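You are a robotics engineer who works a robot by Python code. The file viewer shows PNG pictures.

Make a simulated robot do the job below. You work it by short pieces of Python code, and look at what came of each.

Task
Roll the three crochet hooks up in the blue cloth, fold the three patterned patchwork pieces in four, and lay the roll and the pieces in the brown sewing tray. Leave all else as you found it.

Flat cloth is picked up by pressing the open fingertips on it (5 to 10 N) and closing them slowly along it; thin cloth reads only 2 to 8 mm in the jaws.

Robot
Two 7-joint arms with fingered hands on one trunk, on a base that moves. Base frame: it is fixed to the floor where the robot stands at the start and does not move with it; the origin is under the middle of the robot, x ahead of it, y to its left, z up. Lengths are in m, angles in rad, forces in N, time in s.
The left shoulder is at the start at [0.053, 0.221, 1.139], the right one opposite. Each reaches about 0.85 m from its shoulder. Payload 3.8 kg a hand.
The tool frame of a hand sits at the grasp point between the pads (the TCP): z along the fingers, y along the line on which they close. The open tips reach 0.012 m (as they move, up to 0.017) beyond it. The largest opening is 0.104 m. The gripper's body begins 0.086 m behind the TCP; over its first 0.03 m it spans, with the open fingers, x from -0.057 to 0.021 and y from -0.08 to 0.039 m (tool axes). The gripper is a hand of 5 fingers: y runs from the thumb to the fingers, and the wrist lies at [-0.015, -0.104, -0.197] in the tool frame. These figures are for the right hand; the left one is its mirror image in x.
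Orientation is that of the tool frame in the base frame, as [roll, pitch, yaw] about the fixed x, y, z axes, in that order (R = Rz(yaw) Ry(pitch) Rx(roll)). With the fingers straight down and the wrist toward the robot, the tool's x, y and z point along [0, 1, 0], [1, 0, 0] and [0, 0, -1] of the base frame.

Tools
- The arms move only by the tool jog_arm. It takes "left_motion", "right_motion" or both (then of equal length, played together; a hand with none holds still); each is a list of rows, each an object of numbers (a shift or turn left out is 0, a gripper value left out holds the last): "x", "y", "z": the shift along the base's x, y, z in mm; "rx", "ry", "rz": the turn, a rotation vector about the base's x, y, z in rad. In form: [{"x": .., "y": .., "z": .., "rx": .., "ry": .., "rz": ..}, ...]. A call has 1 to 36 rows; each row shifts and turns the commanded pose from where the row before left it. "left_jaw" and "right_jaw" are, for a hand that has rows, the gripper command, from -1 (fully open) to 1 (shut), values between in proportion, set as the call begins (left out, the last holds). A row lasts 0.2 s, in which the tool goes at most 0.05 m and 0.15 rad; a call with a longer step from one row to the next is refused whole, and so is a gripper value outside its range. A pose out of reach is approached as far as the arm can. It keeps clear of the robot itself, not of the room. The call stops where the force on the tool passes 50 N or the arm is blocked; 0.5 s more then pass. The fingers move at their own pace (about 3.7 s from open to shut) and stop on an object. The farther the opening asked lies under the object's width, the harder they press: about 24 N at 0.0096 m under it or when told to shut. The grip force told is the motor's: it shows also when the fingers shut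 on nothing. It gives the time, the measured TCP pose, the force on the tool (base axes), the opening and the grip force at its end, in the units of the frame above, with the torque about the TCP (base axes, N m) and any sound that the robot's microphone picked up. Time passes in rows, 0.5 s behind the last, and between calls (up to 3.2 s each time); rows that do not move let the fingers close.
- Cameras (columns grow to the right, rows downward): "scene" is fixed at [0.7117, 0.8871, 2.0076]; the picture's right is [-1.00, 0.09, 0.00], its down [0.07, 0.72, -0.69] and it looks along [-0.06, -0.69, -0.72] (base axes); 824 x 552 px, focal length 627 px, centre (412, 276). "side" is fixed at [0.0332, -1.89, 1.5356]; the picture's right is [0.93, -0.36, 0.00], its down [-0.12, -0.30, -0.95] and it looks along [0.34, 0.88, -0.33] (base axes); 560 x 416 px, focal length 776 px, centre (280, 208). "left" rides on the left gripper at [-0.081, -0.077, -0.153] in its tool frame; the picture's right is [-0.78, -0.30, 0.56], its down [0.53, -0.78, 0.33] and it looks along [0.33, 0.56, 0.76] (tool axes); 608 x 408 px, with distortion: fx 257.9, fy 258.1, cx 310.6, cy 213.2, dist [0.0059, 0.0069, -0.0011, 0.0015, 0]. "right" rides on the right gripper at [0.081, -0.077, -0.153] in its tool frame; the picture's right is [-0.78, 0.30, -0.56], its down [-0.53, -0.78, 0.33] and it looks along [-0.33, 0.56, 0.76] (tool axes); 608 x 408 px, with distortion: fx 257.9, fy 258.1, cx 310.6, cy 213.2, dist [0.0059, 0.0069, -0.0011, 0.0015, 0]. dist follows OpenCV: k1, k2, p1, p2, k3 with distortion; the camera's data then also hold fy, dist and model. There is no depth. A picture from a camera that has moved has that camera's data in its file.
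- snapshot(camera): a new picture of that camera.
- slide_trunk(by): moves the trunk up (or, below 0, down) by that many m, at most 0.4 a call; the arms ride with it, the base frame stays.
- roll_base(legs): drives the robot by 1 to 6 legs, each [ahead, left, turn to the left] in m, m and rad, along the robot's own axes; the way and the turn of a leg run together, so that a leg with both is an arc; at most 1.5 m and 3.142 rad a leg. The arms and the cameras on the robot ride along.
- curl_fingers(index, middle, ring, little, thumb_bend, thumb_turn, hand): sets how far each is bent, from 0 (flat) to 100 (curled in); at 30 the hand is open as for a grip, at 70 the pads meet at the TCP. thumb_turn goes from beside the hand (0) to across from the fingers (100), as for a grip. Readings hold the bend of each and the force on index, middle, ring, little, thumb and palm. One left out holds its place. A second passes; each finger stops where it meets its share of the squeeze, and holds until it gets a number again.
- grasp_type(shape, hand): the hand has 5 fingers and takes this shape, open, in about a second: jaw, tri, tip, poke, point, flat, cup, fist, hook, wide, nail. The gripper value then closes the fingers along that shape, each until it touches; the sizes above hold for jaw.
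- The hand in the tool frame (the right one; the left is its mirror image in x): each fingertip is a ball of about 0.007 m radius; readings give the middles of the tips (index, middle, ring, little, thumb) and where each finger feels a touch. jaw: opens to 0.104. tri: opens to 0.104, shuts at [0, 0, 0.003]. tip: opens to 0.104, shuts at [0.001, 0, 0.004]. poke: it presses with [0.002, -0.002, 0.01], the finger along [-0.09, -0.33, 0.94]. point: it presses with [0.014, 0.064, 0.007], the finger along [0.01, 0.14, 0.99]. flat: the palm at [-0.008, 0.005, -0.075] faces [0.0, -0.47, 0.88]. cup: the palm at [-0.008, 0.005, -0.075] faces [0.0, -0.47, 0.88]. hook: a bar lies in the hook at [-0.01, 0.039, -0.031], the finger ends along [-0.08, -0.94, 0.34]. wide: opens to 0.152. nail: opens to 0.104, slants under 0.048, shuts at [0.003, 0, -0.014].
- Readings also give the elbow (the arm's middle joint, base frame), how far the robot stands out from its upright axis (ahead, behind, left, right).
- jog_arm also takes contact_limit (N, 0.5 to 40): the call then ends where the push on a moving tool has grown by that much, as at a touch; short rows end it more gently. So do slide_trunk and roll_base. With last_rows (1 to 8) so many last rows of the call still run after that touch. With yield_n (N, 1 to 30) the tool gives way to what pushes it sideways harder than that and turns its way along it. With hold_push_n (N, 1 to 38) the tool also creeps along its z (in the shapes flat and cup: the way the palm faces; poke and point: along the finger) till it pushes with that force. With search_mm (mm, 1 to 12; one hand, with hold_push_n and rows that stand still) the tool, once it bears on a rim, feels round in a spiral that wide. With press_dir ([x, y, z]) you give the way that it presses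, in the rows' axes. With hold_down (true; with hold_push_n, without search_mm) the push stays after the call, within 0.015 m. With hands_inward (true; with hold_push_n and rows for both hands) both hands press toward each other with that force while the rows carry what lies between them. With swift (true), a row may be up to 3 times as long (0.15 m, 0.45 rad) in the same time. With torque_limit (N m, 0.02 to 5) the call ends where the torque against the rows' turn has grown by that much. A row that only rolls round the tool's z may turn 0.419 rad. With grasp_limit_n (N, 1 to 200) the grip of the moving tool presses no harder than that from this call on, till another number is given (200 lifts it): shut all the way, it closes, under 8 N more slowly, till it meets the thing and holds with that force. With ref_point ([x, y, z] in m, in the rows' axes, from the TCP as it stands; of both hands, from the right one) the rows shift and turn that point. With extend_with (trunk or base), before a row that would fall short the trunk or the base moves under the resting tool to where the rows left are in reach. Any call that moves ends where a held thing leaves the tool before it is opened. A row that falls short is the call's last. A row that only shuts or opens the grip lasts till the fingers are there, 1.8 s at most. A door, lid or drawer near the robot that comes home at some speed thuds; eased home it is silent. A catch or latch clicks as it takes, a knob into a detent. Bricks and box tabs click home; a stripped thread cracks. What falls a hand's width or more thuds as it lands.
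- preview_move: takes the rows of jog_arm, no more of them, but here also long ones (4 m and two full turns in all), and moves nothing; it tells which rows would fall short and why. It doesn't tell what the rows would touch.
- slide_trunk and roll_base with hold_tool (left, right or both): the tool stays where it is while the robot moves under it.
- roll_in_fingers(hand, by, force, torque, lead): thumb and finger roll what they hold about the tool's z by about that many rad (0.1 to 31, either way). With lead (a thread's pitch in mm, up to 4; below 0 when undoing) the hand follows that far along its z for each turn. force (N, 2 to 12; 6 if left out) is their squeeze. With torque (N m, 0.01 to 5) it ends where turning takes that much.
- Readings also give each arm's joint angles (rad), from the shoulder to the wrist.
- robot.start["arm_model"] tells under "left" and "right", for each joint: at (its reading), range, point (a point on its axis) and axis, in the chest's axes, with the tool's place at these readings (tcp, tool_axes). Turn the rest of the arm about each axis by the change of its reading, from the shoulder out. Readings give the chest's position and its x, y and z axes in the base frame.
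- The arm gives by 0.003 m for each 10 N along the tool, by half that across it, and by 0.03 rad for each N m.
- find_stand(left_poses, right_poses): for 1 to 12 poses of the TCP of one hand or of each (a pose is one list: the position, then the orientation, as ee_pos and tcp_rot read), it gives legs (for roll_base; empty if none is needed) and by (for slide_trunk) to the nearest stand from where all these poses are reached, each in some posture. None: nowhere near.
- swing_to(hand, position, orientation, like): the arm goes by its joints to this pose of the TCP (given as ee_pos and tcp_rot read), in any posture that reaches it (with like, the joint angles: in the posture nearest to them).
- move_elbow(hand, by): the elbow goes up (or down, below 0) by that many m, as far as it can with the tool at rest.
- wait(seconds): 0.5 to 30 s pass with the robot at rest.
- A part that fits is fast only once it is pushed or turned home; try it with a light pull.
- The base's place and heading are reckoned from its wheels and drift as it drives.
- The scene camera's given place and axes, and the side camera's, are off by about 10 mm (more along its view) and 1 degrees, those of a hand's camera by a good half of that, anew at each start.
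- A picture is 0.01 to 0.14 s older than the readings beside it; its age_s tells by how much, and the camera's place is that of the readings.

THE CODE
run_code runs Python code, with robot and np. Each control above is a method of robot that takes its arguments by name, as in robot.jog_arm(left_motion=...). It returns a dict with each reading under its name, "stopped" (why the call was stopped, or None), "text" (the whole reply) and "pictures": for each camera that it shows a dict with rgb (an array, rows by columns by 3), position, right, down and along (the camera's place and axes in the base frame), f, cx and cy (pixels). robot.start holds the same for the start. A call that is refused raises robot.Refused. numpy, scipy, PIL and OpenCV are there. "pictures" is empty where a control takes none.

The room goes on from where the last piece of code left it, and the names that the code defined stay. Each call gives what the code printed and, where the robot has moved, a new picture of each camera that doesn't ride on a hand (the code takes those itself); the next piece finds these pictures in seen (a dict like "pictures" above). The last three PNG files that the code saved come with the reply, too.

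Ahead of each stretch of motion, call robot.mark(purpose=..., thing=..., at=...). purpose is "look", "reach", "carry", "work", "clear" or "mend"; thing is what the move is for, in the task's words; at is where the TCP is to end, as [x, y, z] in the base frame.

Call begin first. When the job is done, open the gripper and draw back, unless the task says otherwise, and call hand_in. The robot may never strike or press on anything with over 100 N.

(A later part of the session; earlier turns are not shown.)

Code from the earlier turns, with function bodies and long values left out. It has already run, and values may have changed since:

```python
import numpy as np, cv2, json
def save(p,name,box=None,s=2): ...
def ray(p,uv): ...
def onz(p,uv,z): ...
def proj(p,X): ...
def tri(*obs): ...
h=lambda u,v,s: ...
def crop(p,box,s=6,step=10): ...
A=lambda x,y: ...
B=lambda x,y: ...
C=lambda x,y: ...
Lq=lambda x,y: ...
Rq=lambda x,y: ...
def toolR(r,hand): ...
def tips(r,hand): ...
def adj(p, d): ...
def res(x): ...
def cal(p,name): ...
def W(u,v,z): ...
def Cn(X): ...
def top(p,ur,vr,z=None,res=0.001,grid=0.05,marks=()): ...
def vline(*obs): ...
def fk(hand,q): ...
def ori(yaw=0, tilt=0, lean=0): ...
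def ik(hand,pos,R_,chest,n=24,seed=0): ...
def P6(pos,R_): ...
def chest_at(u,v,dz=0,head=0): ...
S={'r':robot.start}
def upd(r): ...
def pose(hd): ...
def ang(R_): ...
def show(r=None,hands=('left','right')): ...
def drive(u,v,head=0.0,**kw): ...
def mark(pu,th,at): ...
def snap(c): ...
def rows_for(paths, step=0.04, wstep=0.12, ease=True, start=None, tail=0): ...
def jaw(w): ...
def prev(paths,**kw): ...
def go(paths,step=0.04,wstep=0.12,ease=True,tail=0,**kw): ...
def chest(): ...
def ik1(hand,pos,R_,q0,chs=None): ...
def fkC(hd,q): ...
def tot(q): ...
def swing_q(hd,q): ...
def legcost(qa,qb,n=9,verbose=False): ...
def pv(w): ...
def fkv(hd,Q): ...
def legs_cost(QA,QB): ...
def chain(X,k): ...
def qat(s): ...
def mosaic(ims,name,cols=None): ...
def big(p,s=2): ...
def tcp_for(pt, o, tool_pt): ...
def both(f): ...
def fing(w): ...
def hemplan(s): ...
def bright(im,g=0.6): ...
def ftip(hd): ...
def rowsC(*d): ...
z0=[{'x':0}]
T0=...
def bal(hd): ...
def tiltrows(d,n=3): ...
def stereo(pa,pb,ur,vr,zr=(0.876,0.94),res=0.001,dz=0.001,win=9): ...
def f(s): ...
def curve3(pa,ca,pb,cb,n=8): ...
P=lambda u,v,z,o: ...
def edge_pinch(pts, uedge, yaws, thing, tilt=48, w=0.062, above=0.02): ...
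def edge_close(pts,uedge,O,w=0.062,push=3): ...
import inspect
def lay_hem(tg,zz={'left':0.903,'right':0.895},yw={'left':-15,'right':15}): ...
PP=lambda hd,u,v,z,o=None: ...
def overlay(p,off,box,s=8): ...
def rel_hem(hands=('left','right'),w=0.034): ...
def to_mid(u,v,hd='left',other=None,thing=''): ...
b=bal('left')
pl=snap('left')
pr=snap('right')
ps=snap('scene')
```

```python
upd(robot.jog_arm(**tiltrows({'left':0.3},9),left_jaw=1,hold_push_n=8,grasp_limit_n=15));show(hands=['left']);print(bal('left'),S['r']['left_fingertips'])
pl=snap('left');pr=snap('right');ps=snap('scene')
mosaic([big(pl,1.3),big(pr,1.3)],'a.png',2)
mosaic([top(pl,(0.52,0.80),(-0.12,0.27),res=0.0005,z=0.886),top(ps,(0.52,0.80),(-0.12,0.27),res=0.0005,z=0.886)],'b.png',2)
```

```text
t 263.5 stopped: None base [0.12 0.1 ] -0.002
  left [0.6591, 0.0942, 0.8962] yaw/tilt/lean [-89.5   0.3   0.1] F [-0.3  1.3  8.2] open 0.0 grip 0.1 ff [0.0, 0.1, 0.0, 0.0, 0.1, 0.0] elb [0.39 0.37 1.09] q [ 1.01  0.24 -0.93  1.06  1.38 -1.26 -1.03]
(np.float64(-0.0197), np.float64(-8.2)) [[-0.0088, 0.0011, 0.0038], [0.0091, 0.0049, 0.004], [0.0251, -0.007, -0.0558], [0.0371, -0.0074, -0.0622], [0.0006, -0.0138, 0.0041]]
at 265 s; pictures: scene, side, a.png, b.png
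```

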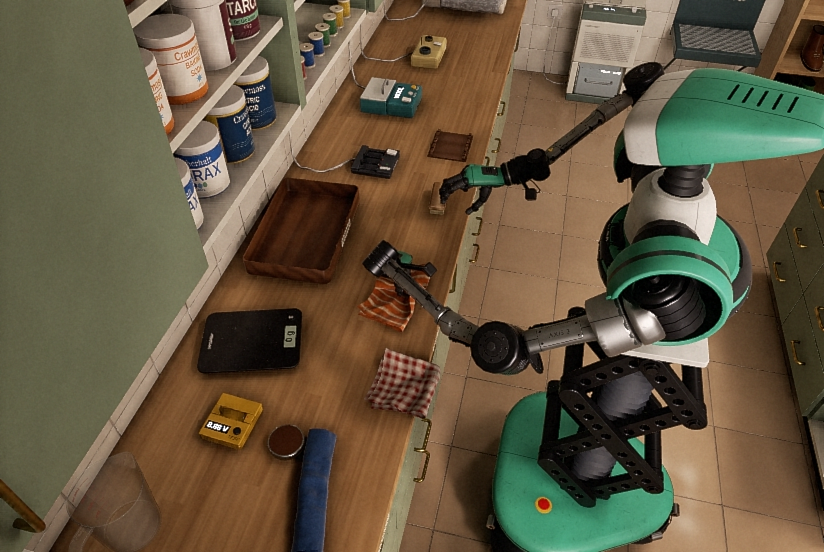

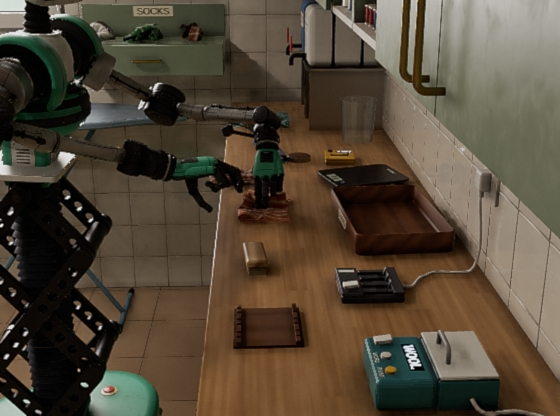

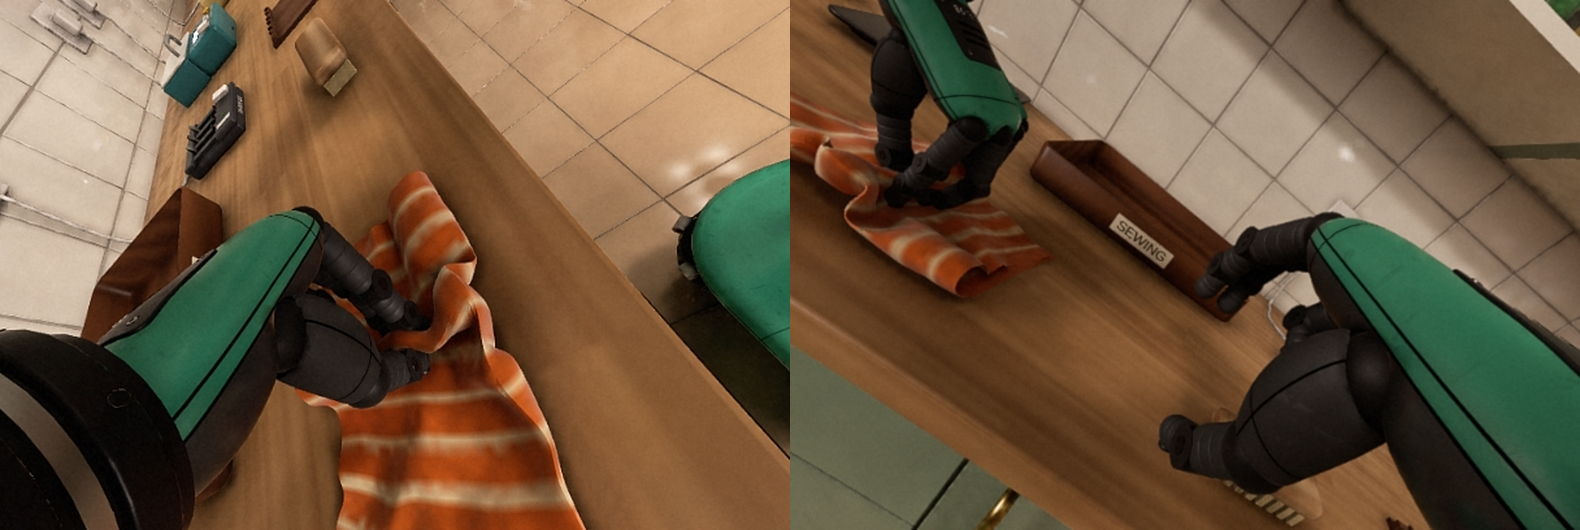

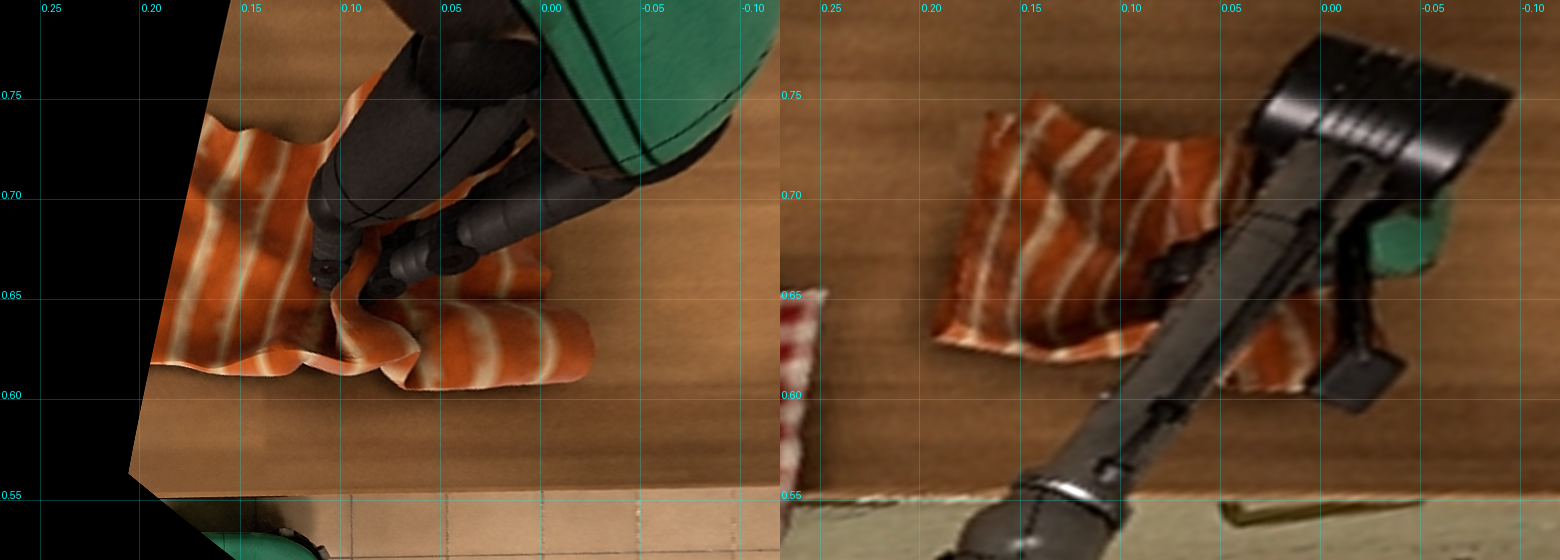

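```python
def lift_mid(thing):
    u,v,_=Cn(pose('left')[0])
    mark('work',thing,(0.69,v,1.02))
    go({'left':[((u,v,0.94),(-90,0.6,0)),((u,v,1.0),(-82,2,0)),((u+0.011,v,1.022),(-45,8,0)),((0.69,v,1.02),(-5,15,0))]},step=0.025,wstep=0.13);show(hands=['left']);print(S['r']['left_fingertips'])
lift_mid('orange striped patchwork piece')
pl=snap('left');pr=snap('right');ps=snap('side')
mosaic([big(pl,1.3),big(pr,1.3),bright(crop(ps,(220,130,320,230),6,20),0.7),bright(crop(snap('scene'),(330,210,450,330),5,20),0.7)],'a.png',2)
```

```text
t 268.4 stopped: None base [0.12 0.1 ] -0.002
  left [0.69, 0.0936, 1.0153] yaw/tilt/lean [-5.5 15.1 -0.5] F [ 0.1 -0.2 -0.4] open 0.0 grip 14.5 ff [0.0, 0.1, 0.0, 0.0, 0.0, 0.0] elb [0.37 0.38 1.07] q [ 0.9   0.3  -0.93  1.74  0.17 -1.39  0.88]
[[-0.0101, -0.0001, 0.0033], [0.0098, 0.0022, 0.0029], [0.0244, -0.0042, -0.0664], [0.0363, -0.0047, -0.0707], [0.0021, -0.0125, 0.0023]]
at 269 s; pictures: scene, side, a.png
```

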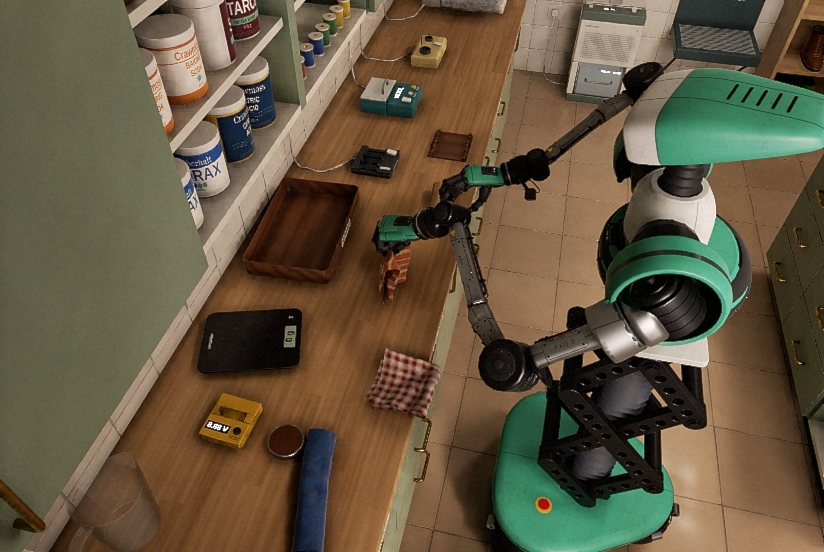

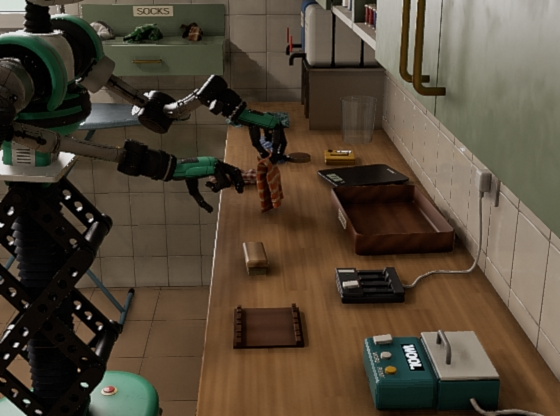

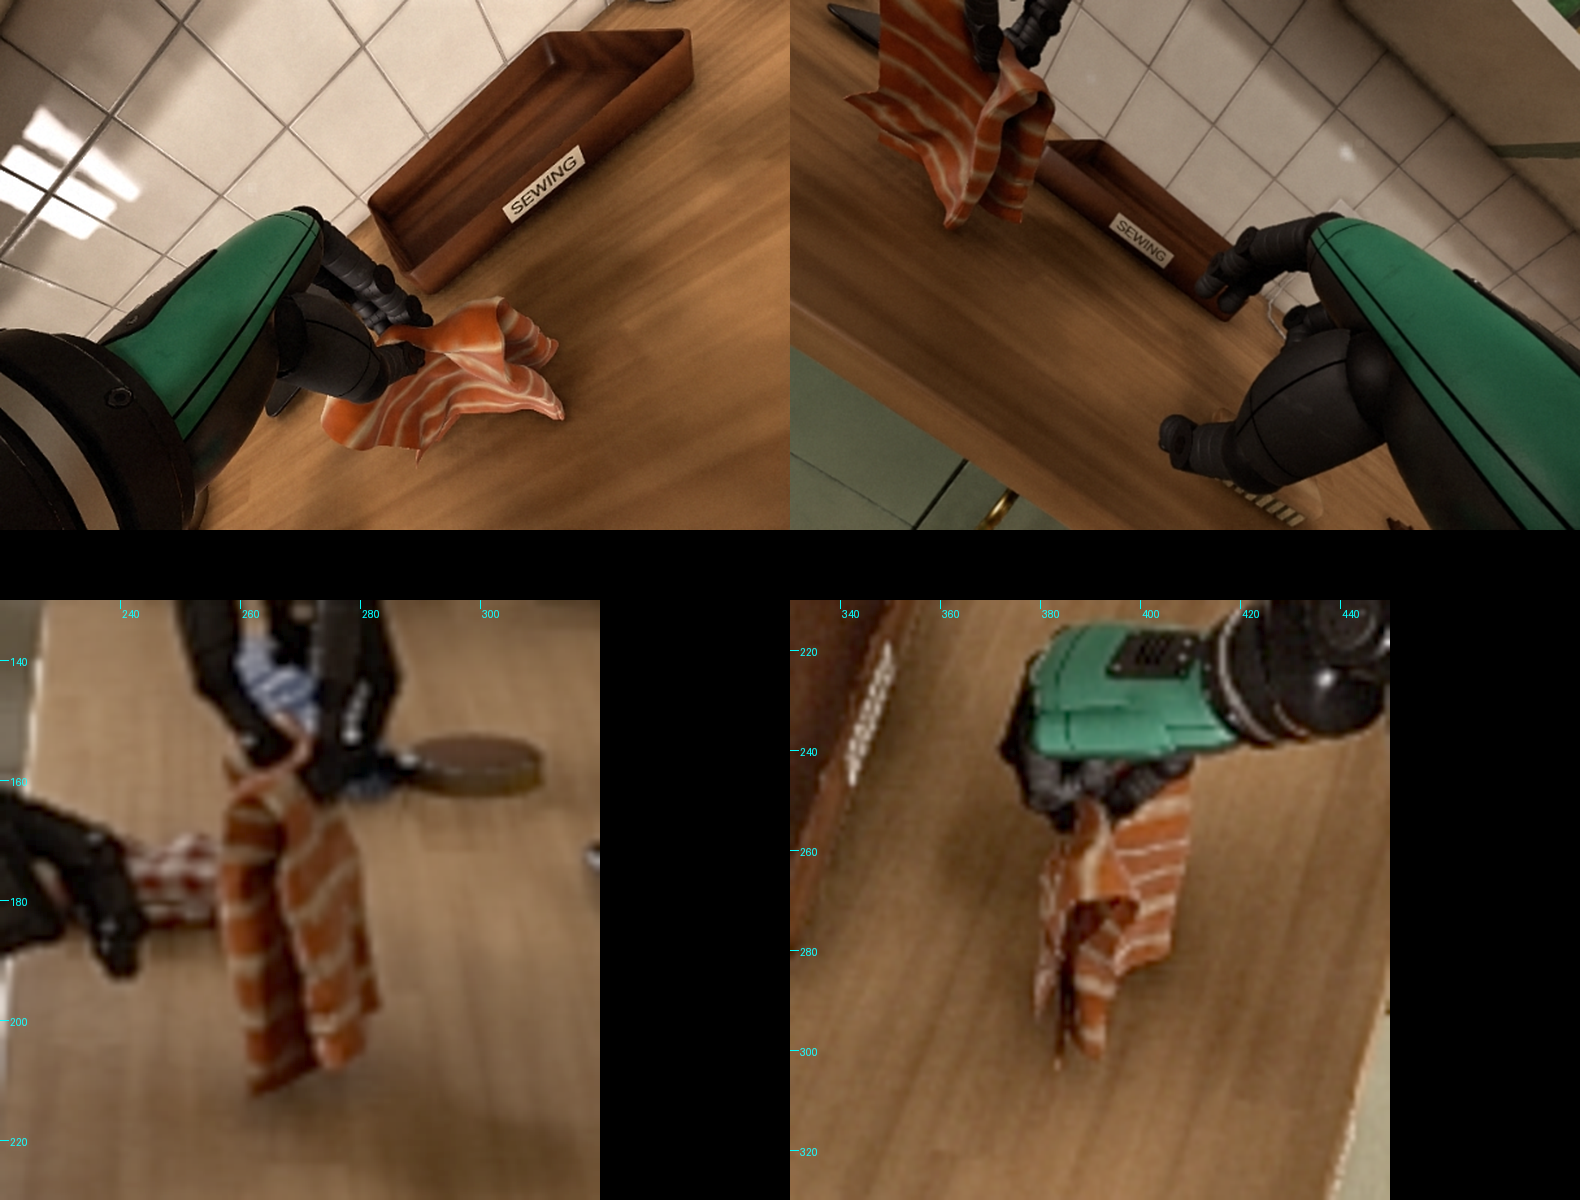

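```python
def lay_mid(v,ue,thing):
    mark('work',thing,(ue,v,0.90))
    go({'left':[((0.705,v,1.0),(-2,24,0)),((0.665,v,0.97),(0,35,0)),((0.605,v,0.93),(0,44,0)),((ue+0.019,v,0.909),(0,47,0)),((ue,v,0.901),(0,48,0))]},step=0.02,wstep=0.1);show(hands=['left'])
lay_mid(0.094,0.547,'orange striped patchwork piece')
pl=snap('left');pr=snap('right');ps=snap('scene')
mosaic([big(pl,1.3),big(pr,1.3),bright(crop(snap('side'),(190,150,290,250),6,20),0.7),top(ps,(0.48,0.78),(-0.08,0.24),res=0.0005,z=0.886)],'a.png',2)
```

```text
t 271.9 stopped: None base [0.12 0.1 ] -0.002
  left [0.5465, 0.0942, 0.9008] yaw/tilt/lean [ 0.1 48.1 -0.1] F [0.6 0.  0.1] open 0.0 grip 15.4 ff [0.0, 0.0, 0.0, 0.1, 0.0, 0.0] elb [0.25 0.43 0.99] q [ 0.44  0.47 -1.39  1.92 -1.03 -1.37  1.59]
at 272 s; pictures: scene, side, a.png
```

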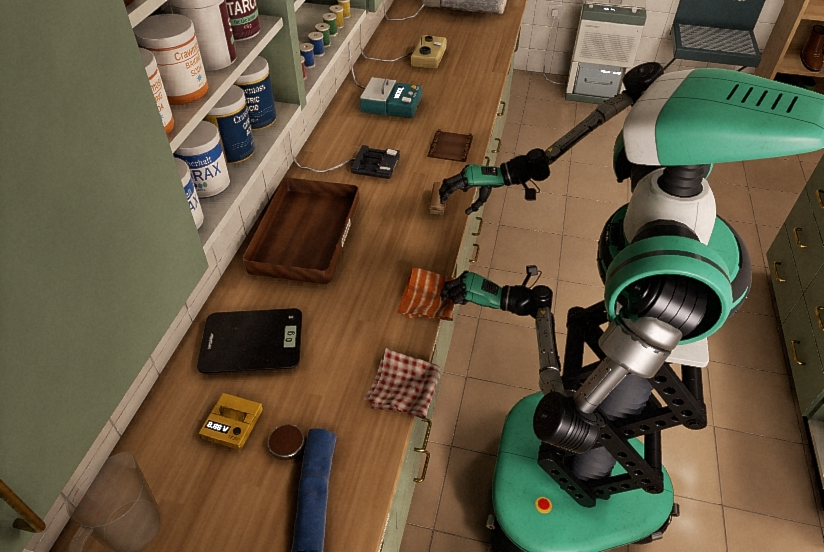

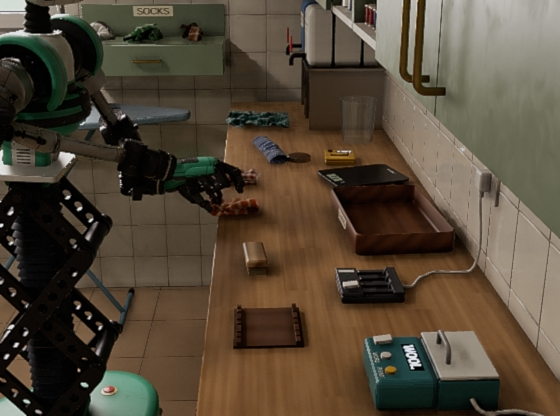

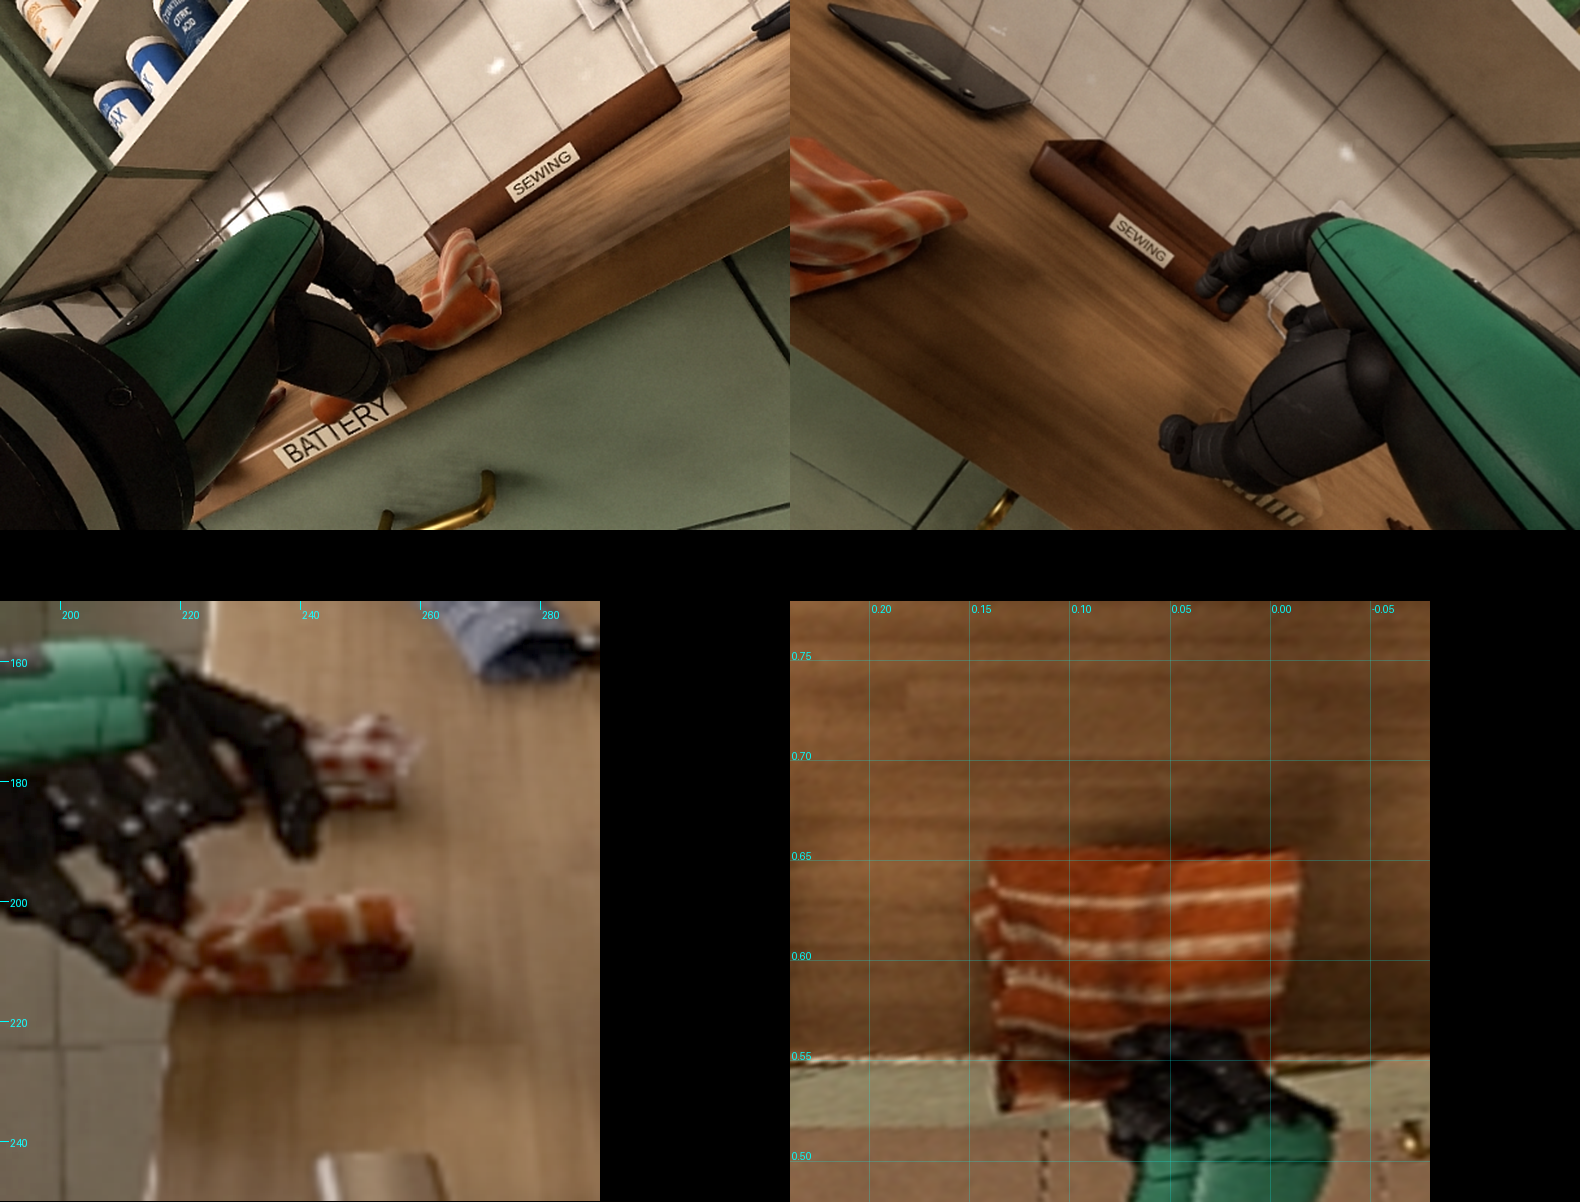

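```python
mark('clear','orange striped patchwork piece',(0.50,0.12,0.99))
upd(robot.jog_arm(left_motion=rowsC((0,0,0),(-1,0,0),(-2,0,0),(-3,0,0),(-4,0,1),(-6,0,1),(-9,0,2),(-12,2,6),(-9,6,16),(-3,10,24),(2,12,24),(2,8,14)),left_jaw=jaw(0.062)));show()
pl=snap('left');pr=snap('right');ps=snap('scene');pd=snap('side')
mosaic([big(pl,1.3),big(pr,1.3),top(ps,(0.48,0.82),(-0.1,0.46),res=0.0007,z=0.886)],'a.png',2)
bright(crop(pd,(60,40,400,300),4,20),0.7).save('b.png')
import os;print(sorted(os.listdir('/workdir/runs/start0'))[-40:])
```

```text
t 275.7 stopped: None base [0.12 0.1 ] -0.002
  left [0.5016, 0.1323, 0.9895] yaw/tilt/lean [ 0.  48.  -0.1] F [ 0.3 -0.2 -0.1] open 0.0632 grip 0.0 ff [0.1, 0.1, 0.0, 0.0, 0.0, 0.0] elb [0.24 0.47 1.01] q [ 0.42  0.64 -1.36  2.33 -0.97 -1.49  1.38]
  right [0.5755, -0.1409, 0.9885] yaw/tilt/lean [14.6 32.1  0.2] F [-0.1  0.3 -0.6] open 0.0602 grip 0.0 ff [0.0, 0.0, 0.0, 0.0, 0.1, 0.0] elb [ 0.17 -0.41  1.23] q [ 0.35  1.56 -0.82  2.34 -0.28 -0.55  1.68]
['.link', '.mark', '.new', '.shown', 'a.png', 'b.png', 'c.png', 'now.json', 'pics', 'printed.txt']
at 276 s; pictures: scene, side, a.png, b.png
```

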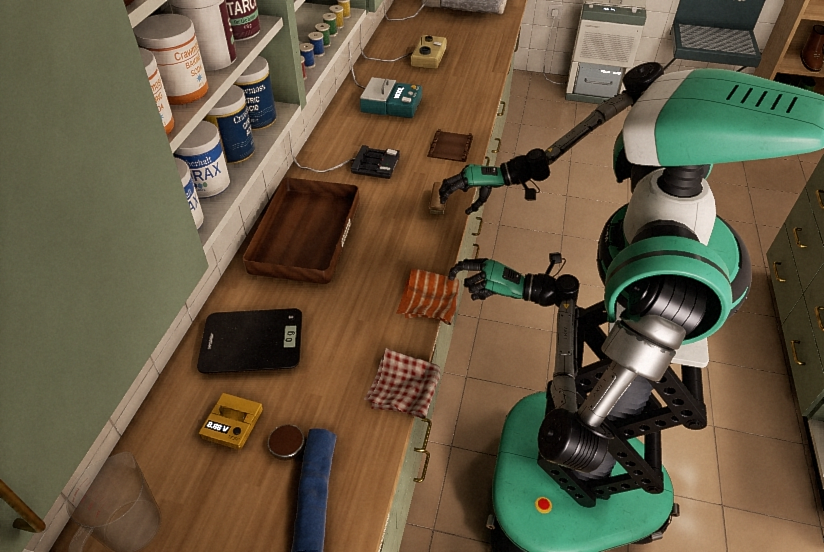

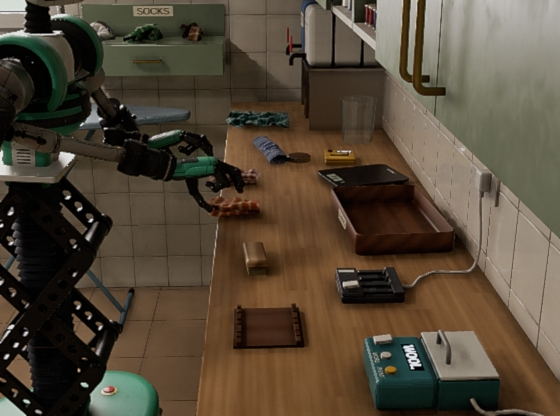

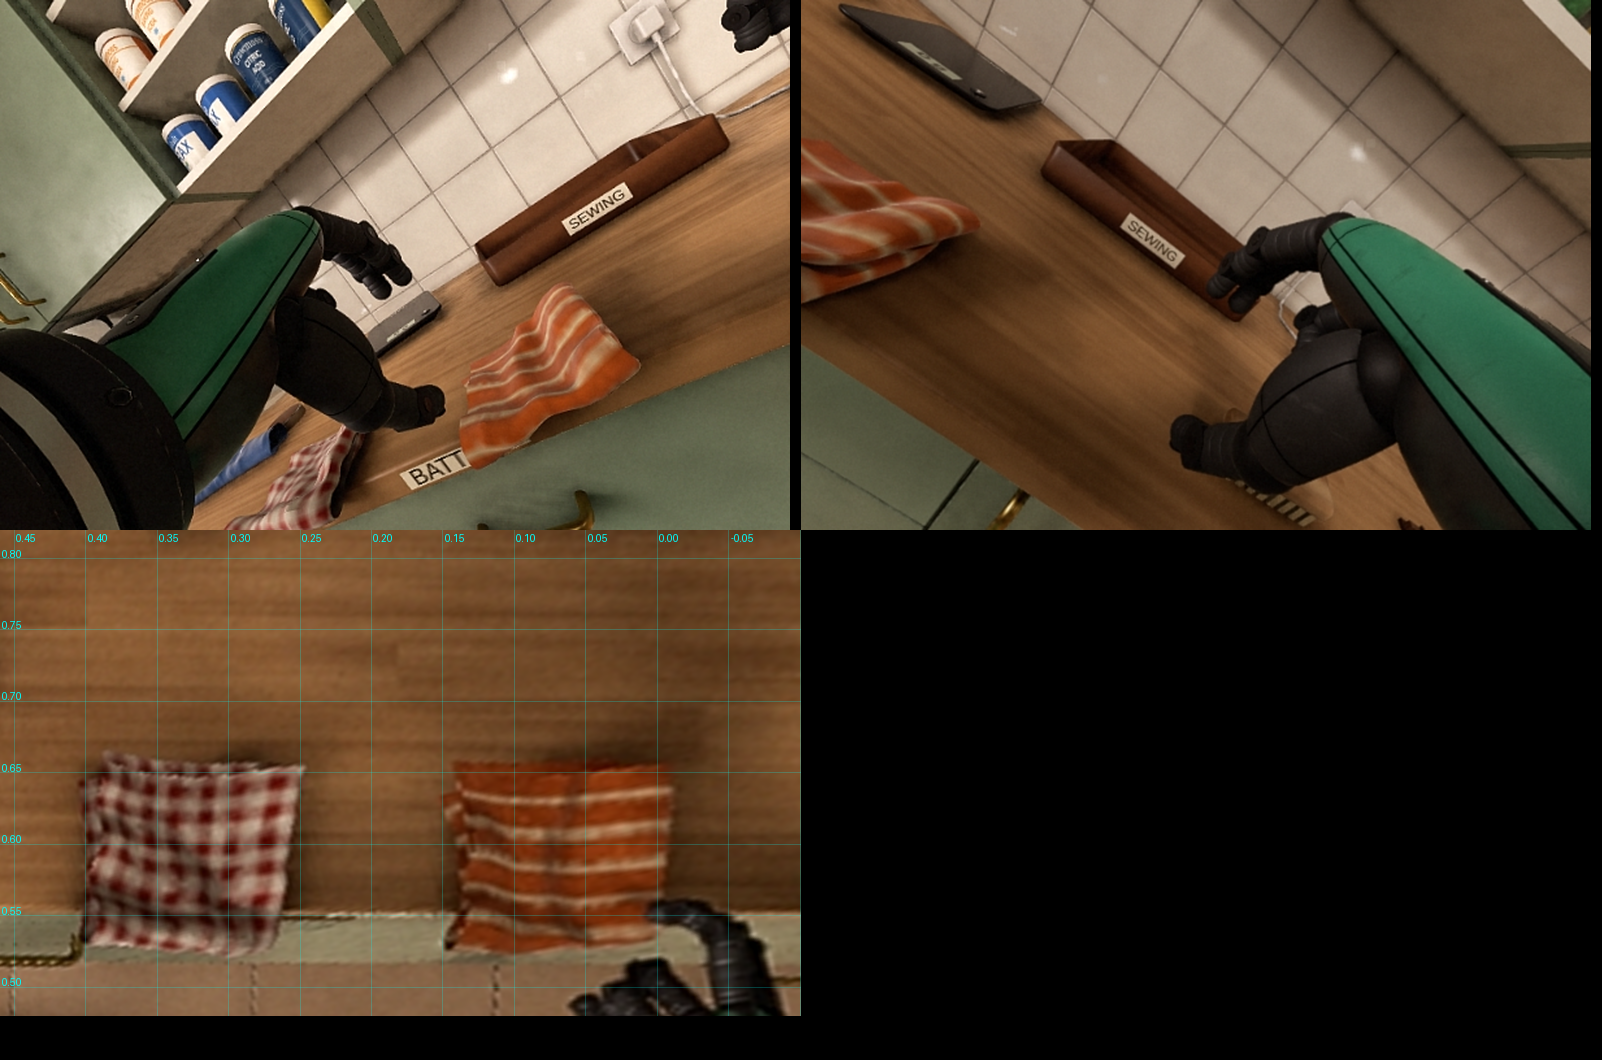

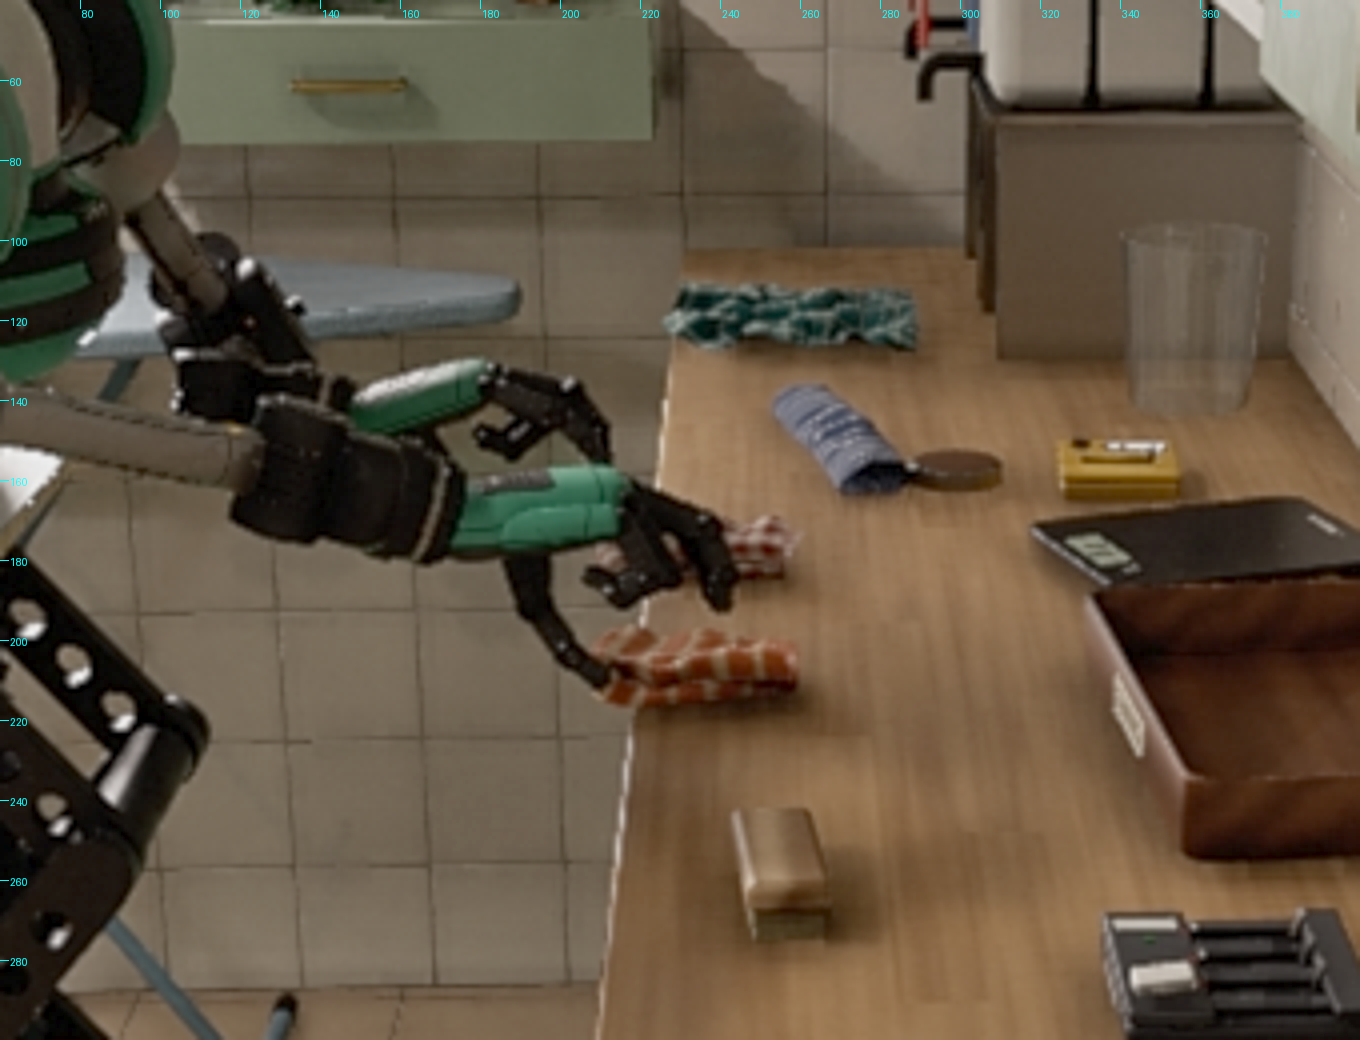

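```python
for nm,uv,z in (('counter end',(231,102),0.88),('floor wall',(150,287),0.0),('board tip',(189,113),0.86),('board near',(80,125),0.86),('board far',(80,104),0.86),('foot far',(131,292),0.02),('teal nr',(228,127),0.883),('teal fr',(289,127),0.883),('teal nl',(231,112),0.883),('teal fl',(288,113),0.883),('stand',(309,129),0.88),('roll left',(261,139),0.895)):
    print(nm,Cn(onz(pd,uv,z)).round(3))
# socks bin front-bottom edge along rays
o,d=ray(pd,(223,75))
for v in (1.2,1.25,1.3,1.35,1.4):
    t=(v-Cn(o)[1])/Cn(d)[1];print(Cn(o+t*d).round(3))
p0=cal(robot.start['pictures']['side'],'side');bright(crop(p0,(0,0,400,416),3,20),0.7).save('a.png')
```

```text
counter end [0.562 1.416 0.88 ]
floor wall [0.17  1.499 0.   ]
board tip [0.395 1.299 0.86 ]
board near [-0.001  1.101  0.86 ]
board far [-0.078  1.49   0.86 ]
foot far [0.097 1.406 0.02 ]
teal nr [0.559 0.954 0.883]
teal fr [0.78  0.948 0.883]
teal nl [0.566 1.207 0.883]
teal fl [0.788 1.183 0.883]
stand [0.85  0.927 0.88 ]
roll left [0.674 0.728 0.895]
[0.538 1.2   1.029]
[0.536 1.25  1.021]
[0.535 1.3   1.012]
[0.533 1.35  1.004]
[0.532 1.4   0.995]
at 276 s; pictures: a.png
```

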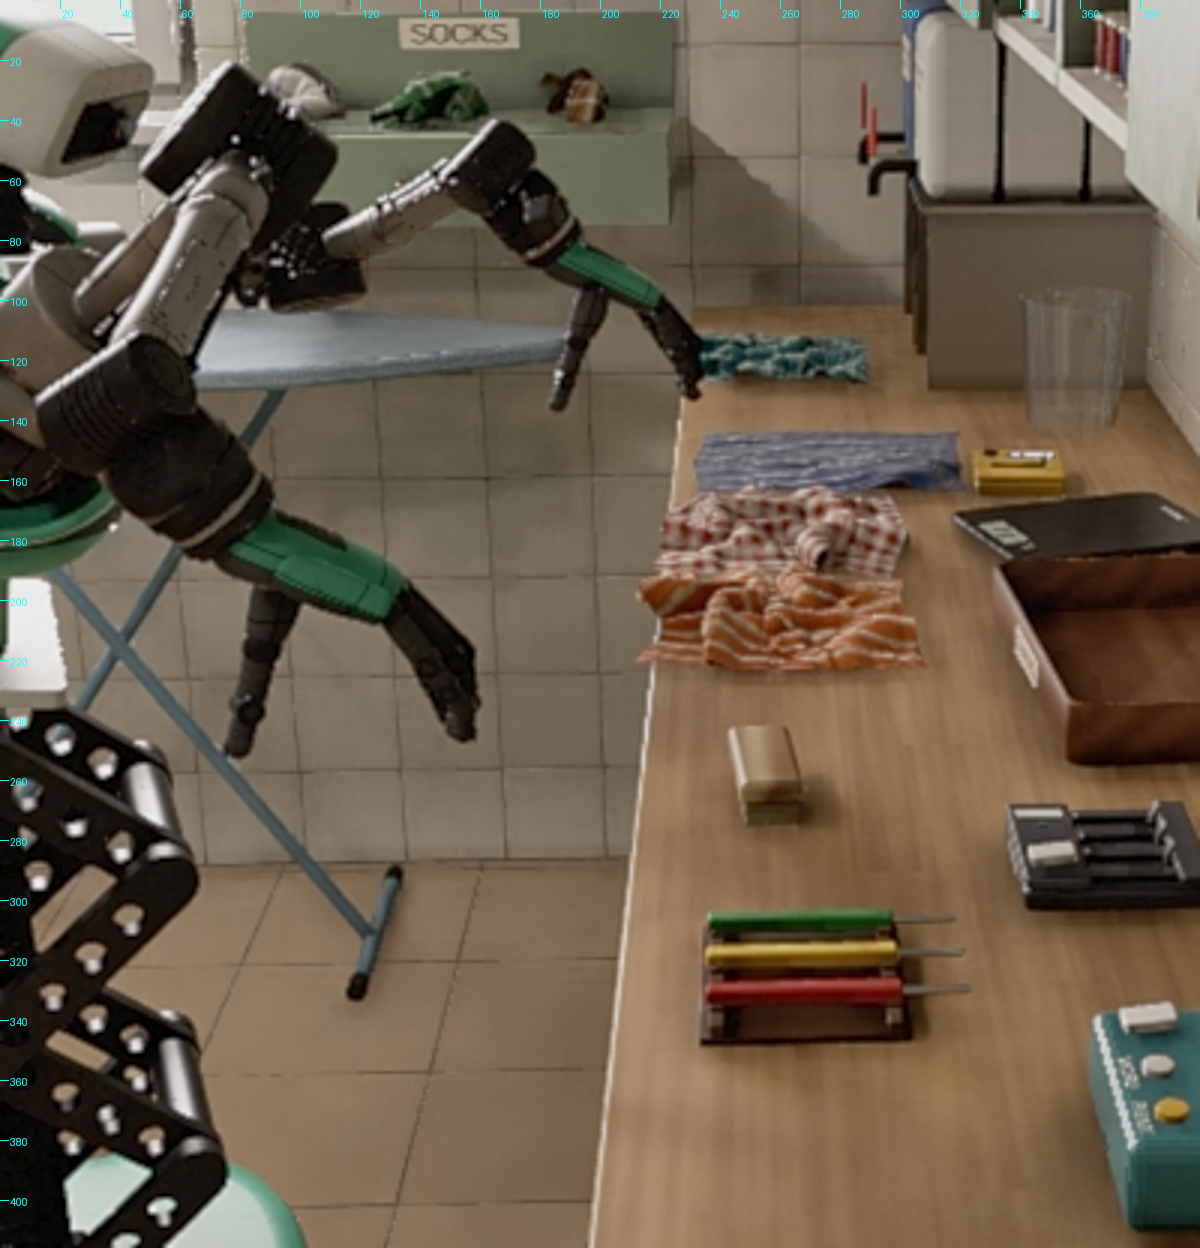

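```python
bright(crop(p0,(120,0,320,130),8,10),0.7).save('a.png')
def atv(p,uv,v):
    o,d=ray(p,uv);t=(v-Cn(o)[1])/Cn(d)[1];return Cn(o+t*d).round(3)
print(atv(p0,(224,37),1.48),atv(p0,(224,4),1.48))
zt=atv(p0,(200,36.5),1.48)[2];print(zt,Cn(onz(p0,(200,45),zt)),Cn(onz(p0,(200,44),zt)),Cn(onz(p0,(119,331),0.015)))
```

```text
[0.537 1.48  1.139] [0.539 1.48  1.272]
1.141 [0.452 1.217 1.141] [0.451 1.246 1.141] [0.098 1.049 0.015]
at 276 s; pictures: a.png
```

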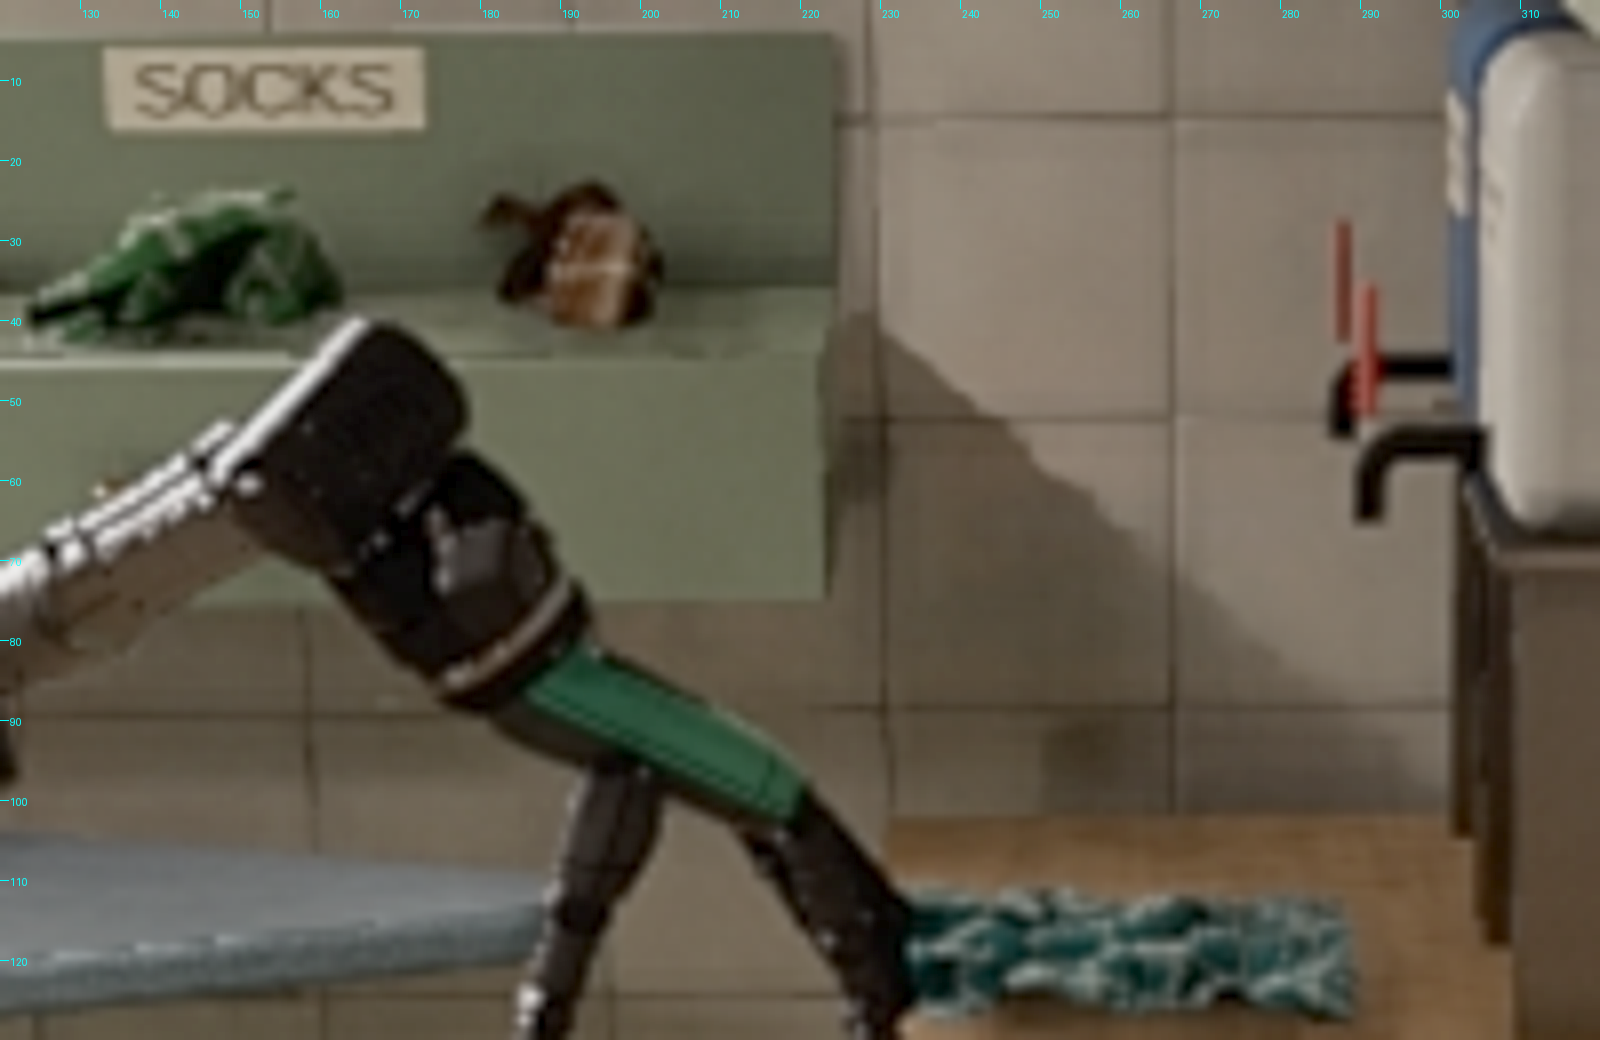

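```python
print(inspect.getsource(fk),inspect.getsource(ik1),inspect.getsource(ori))
r=S['r'];print(Cn(r['chest position']),r['chest axes'],r['stands out'])
```

```text
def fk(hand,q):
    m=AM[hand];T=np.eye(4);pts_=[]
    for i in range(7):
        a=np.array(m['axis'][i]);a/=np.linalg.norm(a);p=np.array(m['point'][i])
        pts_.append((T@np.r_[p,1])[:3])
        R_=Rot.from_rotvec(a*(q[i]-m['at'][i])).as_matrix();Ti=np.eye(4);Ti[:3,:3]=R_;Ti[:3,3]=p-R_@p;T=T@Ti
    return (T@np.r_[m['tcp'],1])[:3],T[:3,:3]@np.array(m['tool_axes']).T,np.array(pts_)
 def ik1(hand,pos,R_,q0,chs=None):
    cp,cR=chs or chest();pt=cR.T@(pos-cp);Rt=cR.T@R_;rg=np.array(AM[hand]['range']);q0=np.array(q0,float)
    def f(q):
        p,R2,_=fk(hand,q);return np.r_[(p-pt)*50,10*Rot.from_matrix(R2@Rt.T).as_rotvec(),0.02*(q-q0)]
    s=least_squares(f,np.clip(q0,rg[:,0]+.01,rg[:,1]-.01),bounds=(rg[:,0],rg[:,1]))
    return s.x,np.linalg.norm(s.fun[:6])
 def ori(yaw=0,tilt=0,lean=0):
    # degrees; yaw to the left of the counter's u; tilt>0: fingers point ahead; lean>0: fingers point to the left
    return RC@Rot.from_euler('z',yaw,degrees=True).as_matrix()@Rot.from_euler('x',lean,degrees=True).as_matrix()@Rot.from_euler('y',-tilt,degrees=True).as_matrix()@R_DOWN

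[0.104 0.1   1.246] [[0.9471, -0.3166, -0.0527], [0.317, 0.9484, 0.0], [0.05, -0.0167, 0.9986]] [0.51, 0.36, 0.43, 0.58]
at 276 s; pictures: none, as the robot has not moved
```

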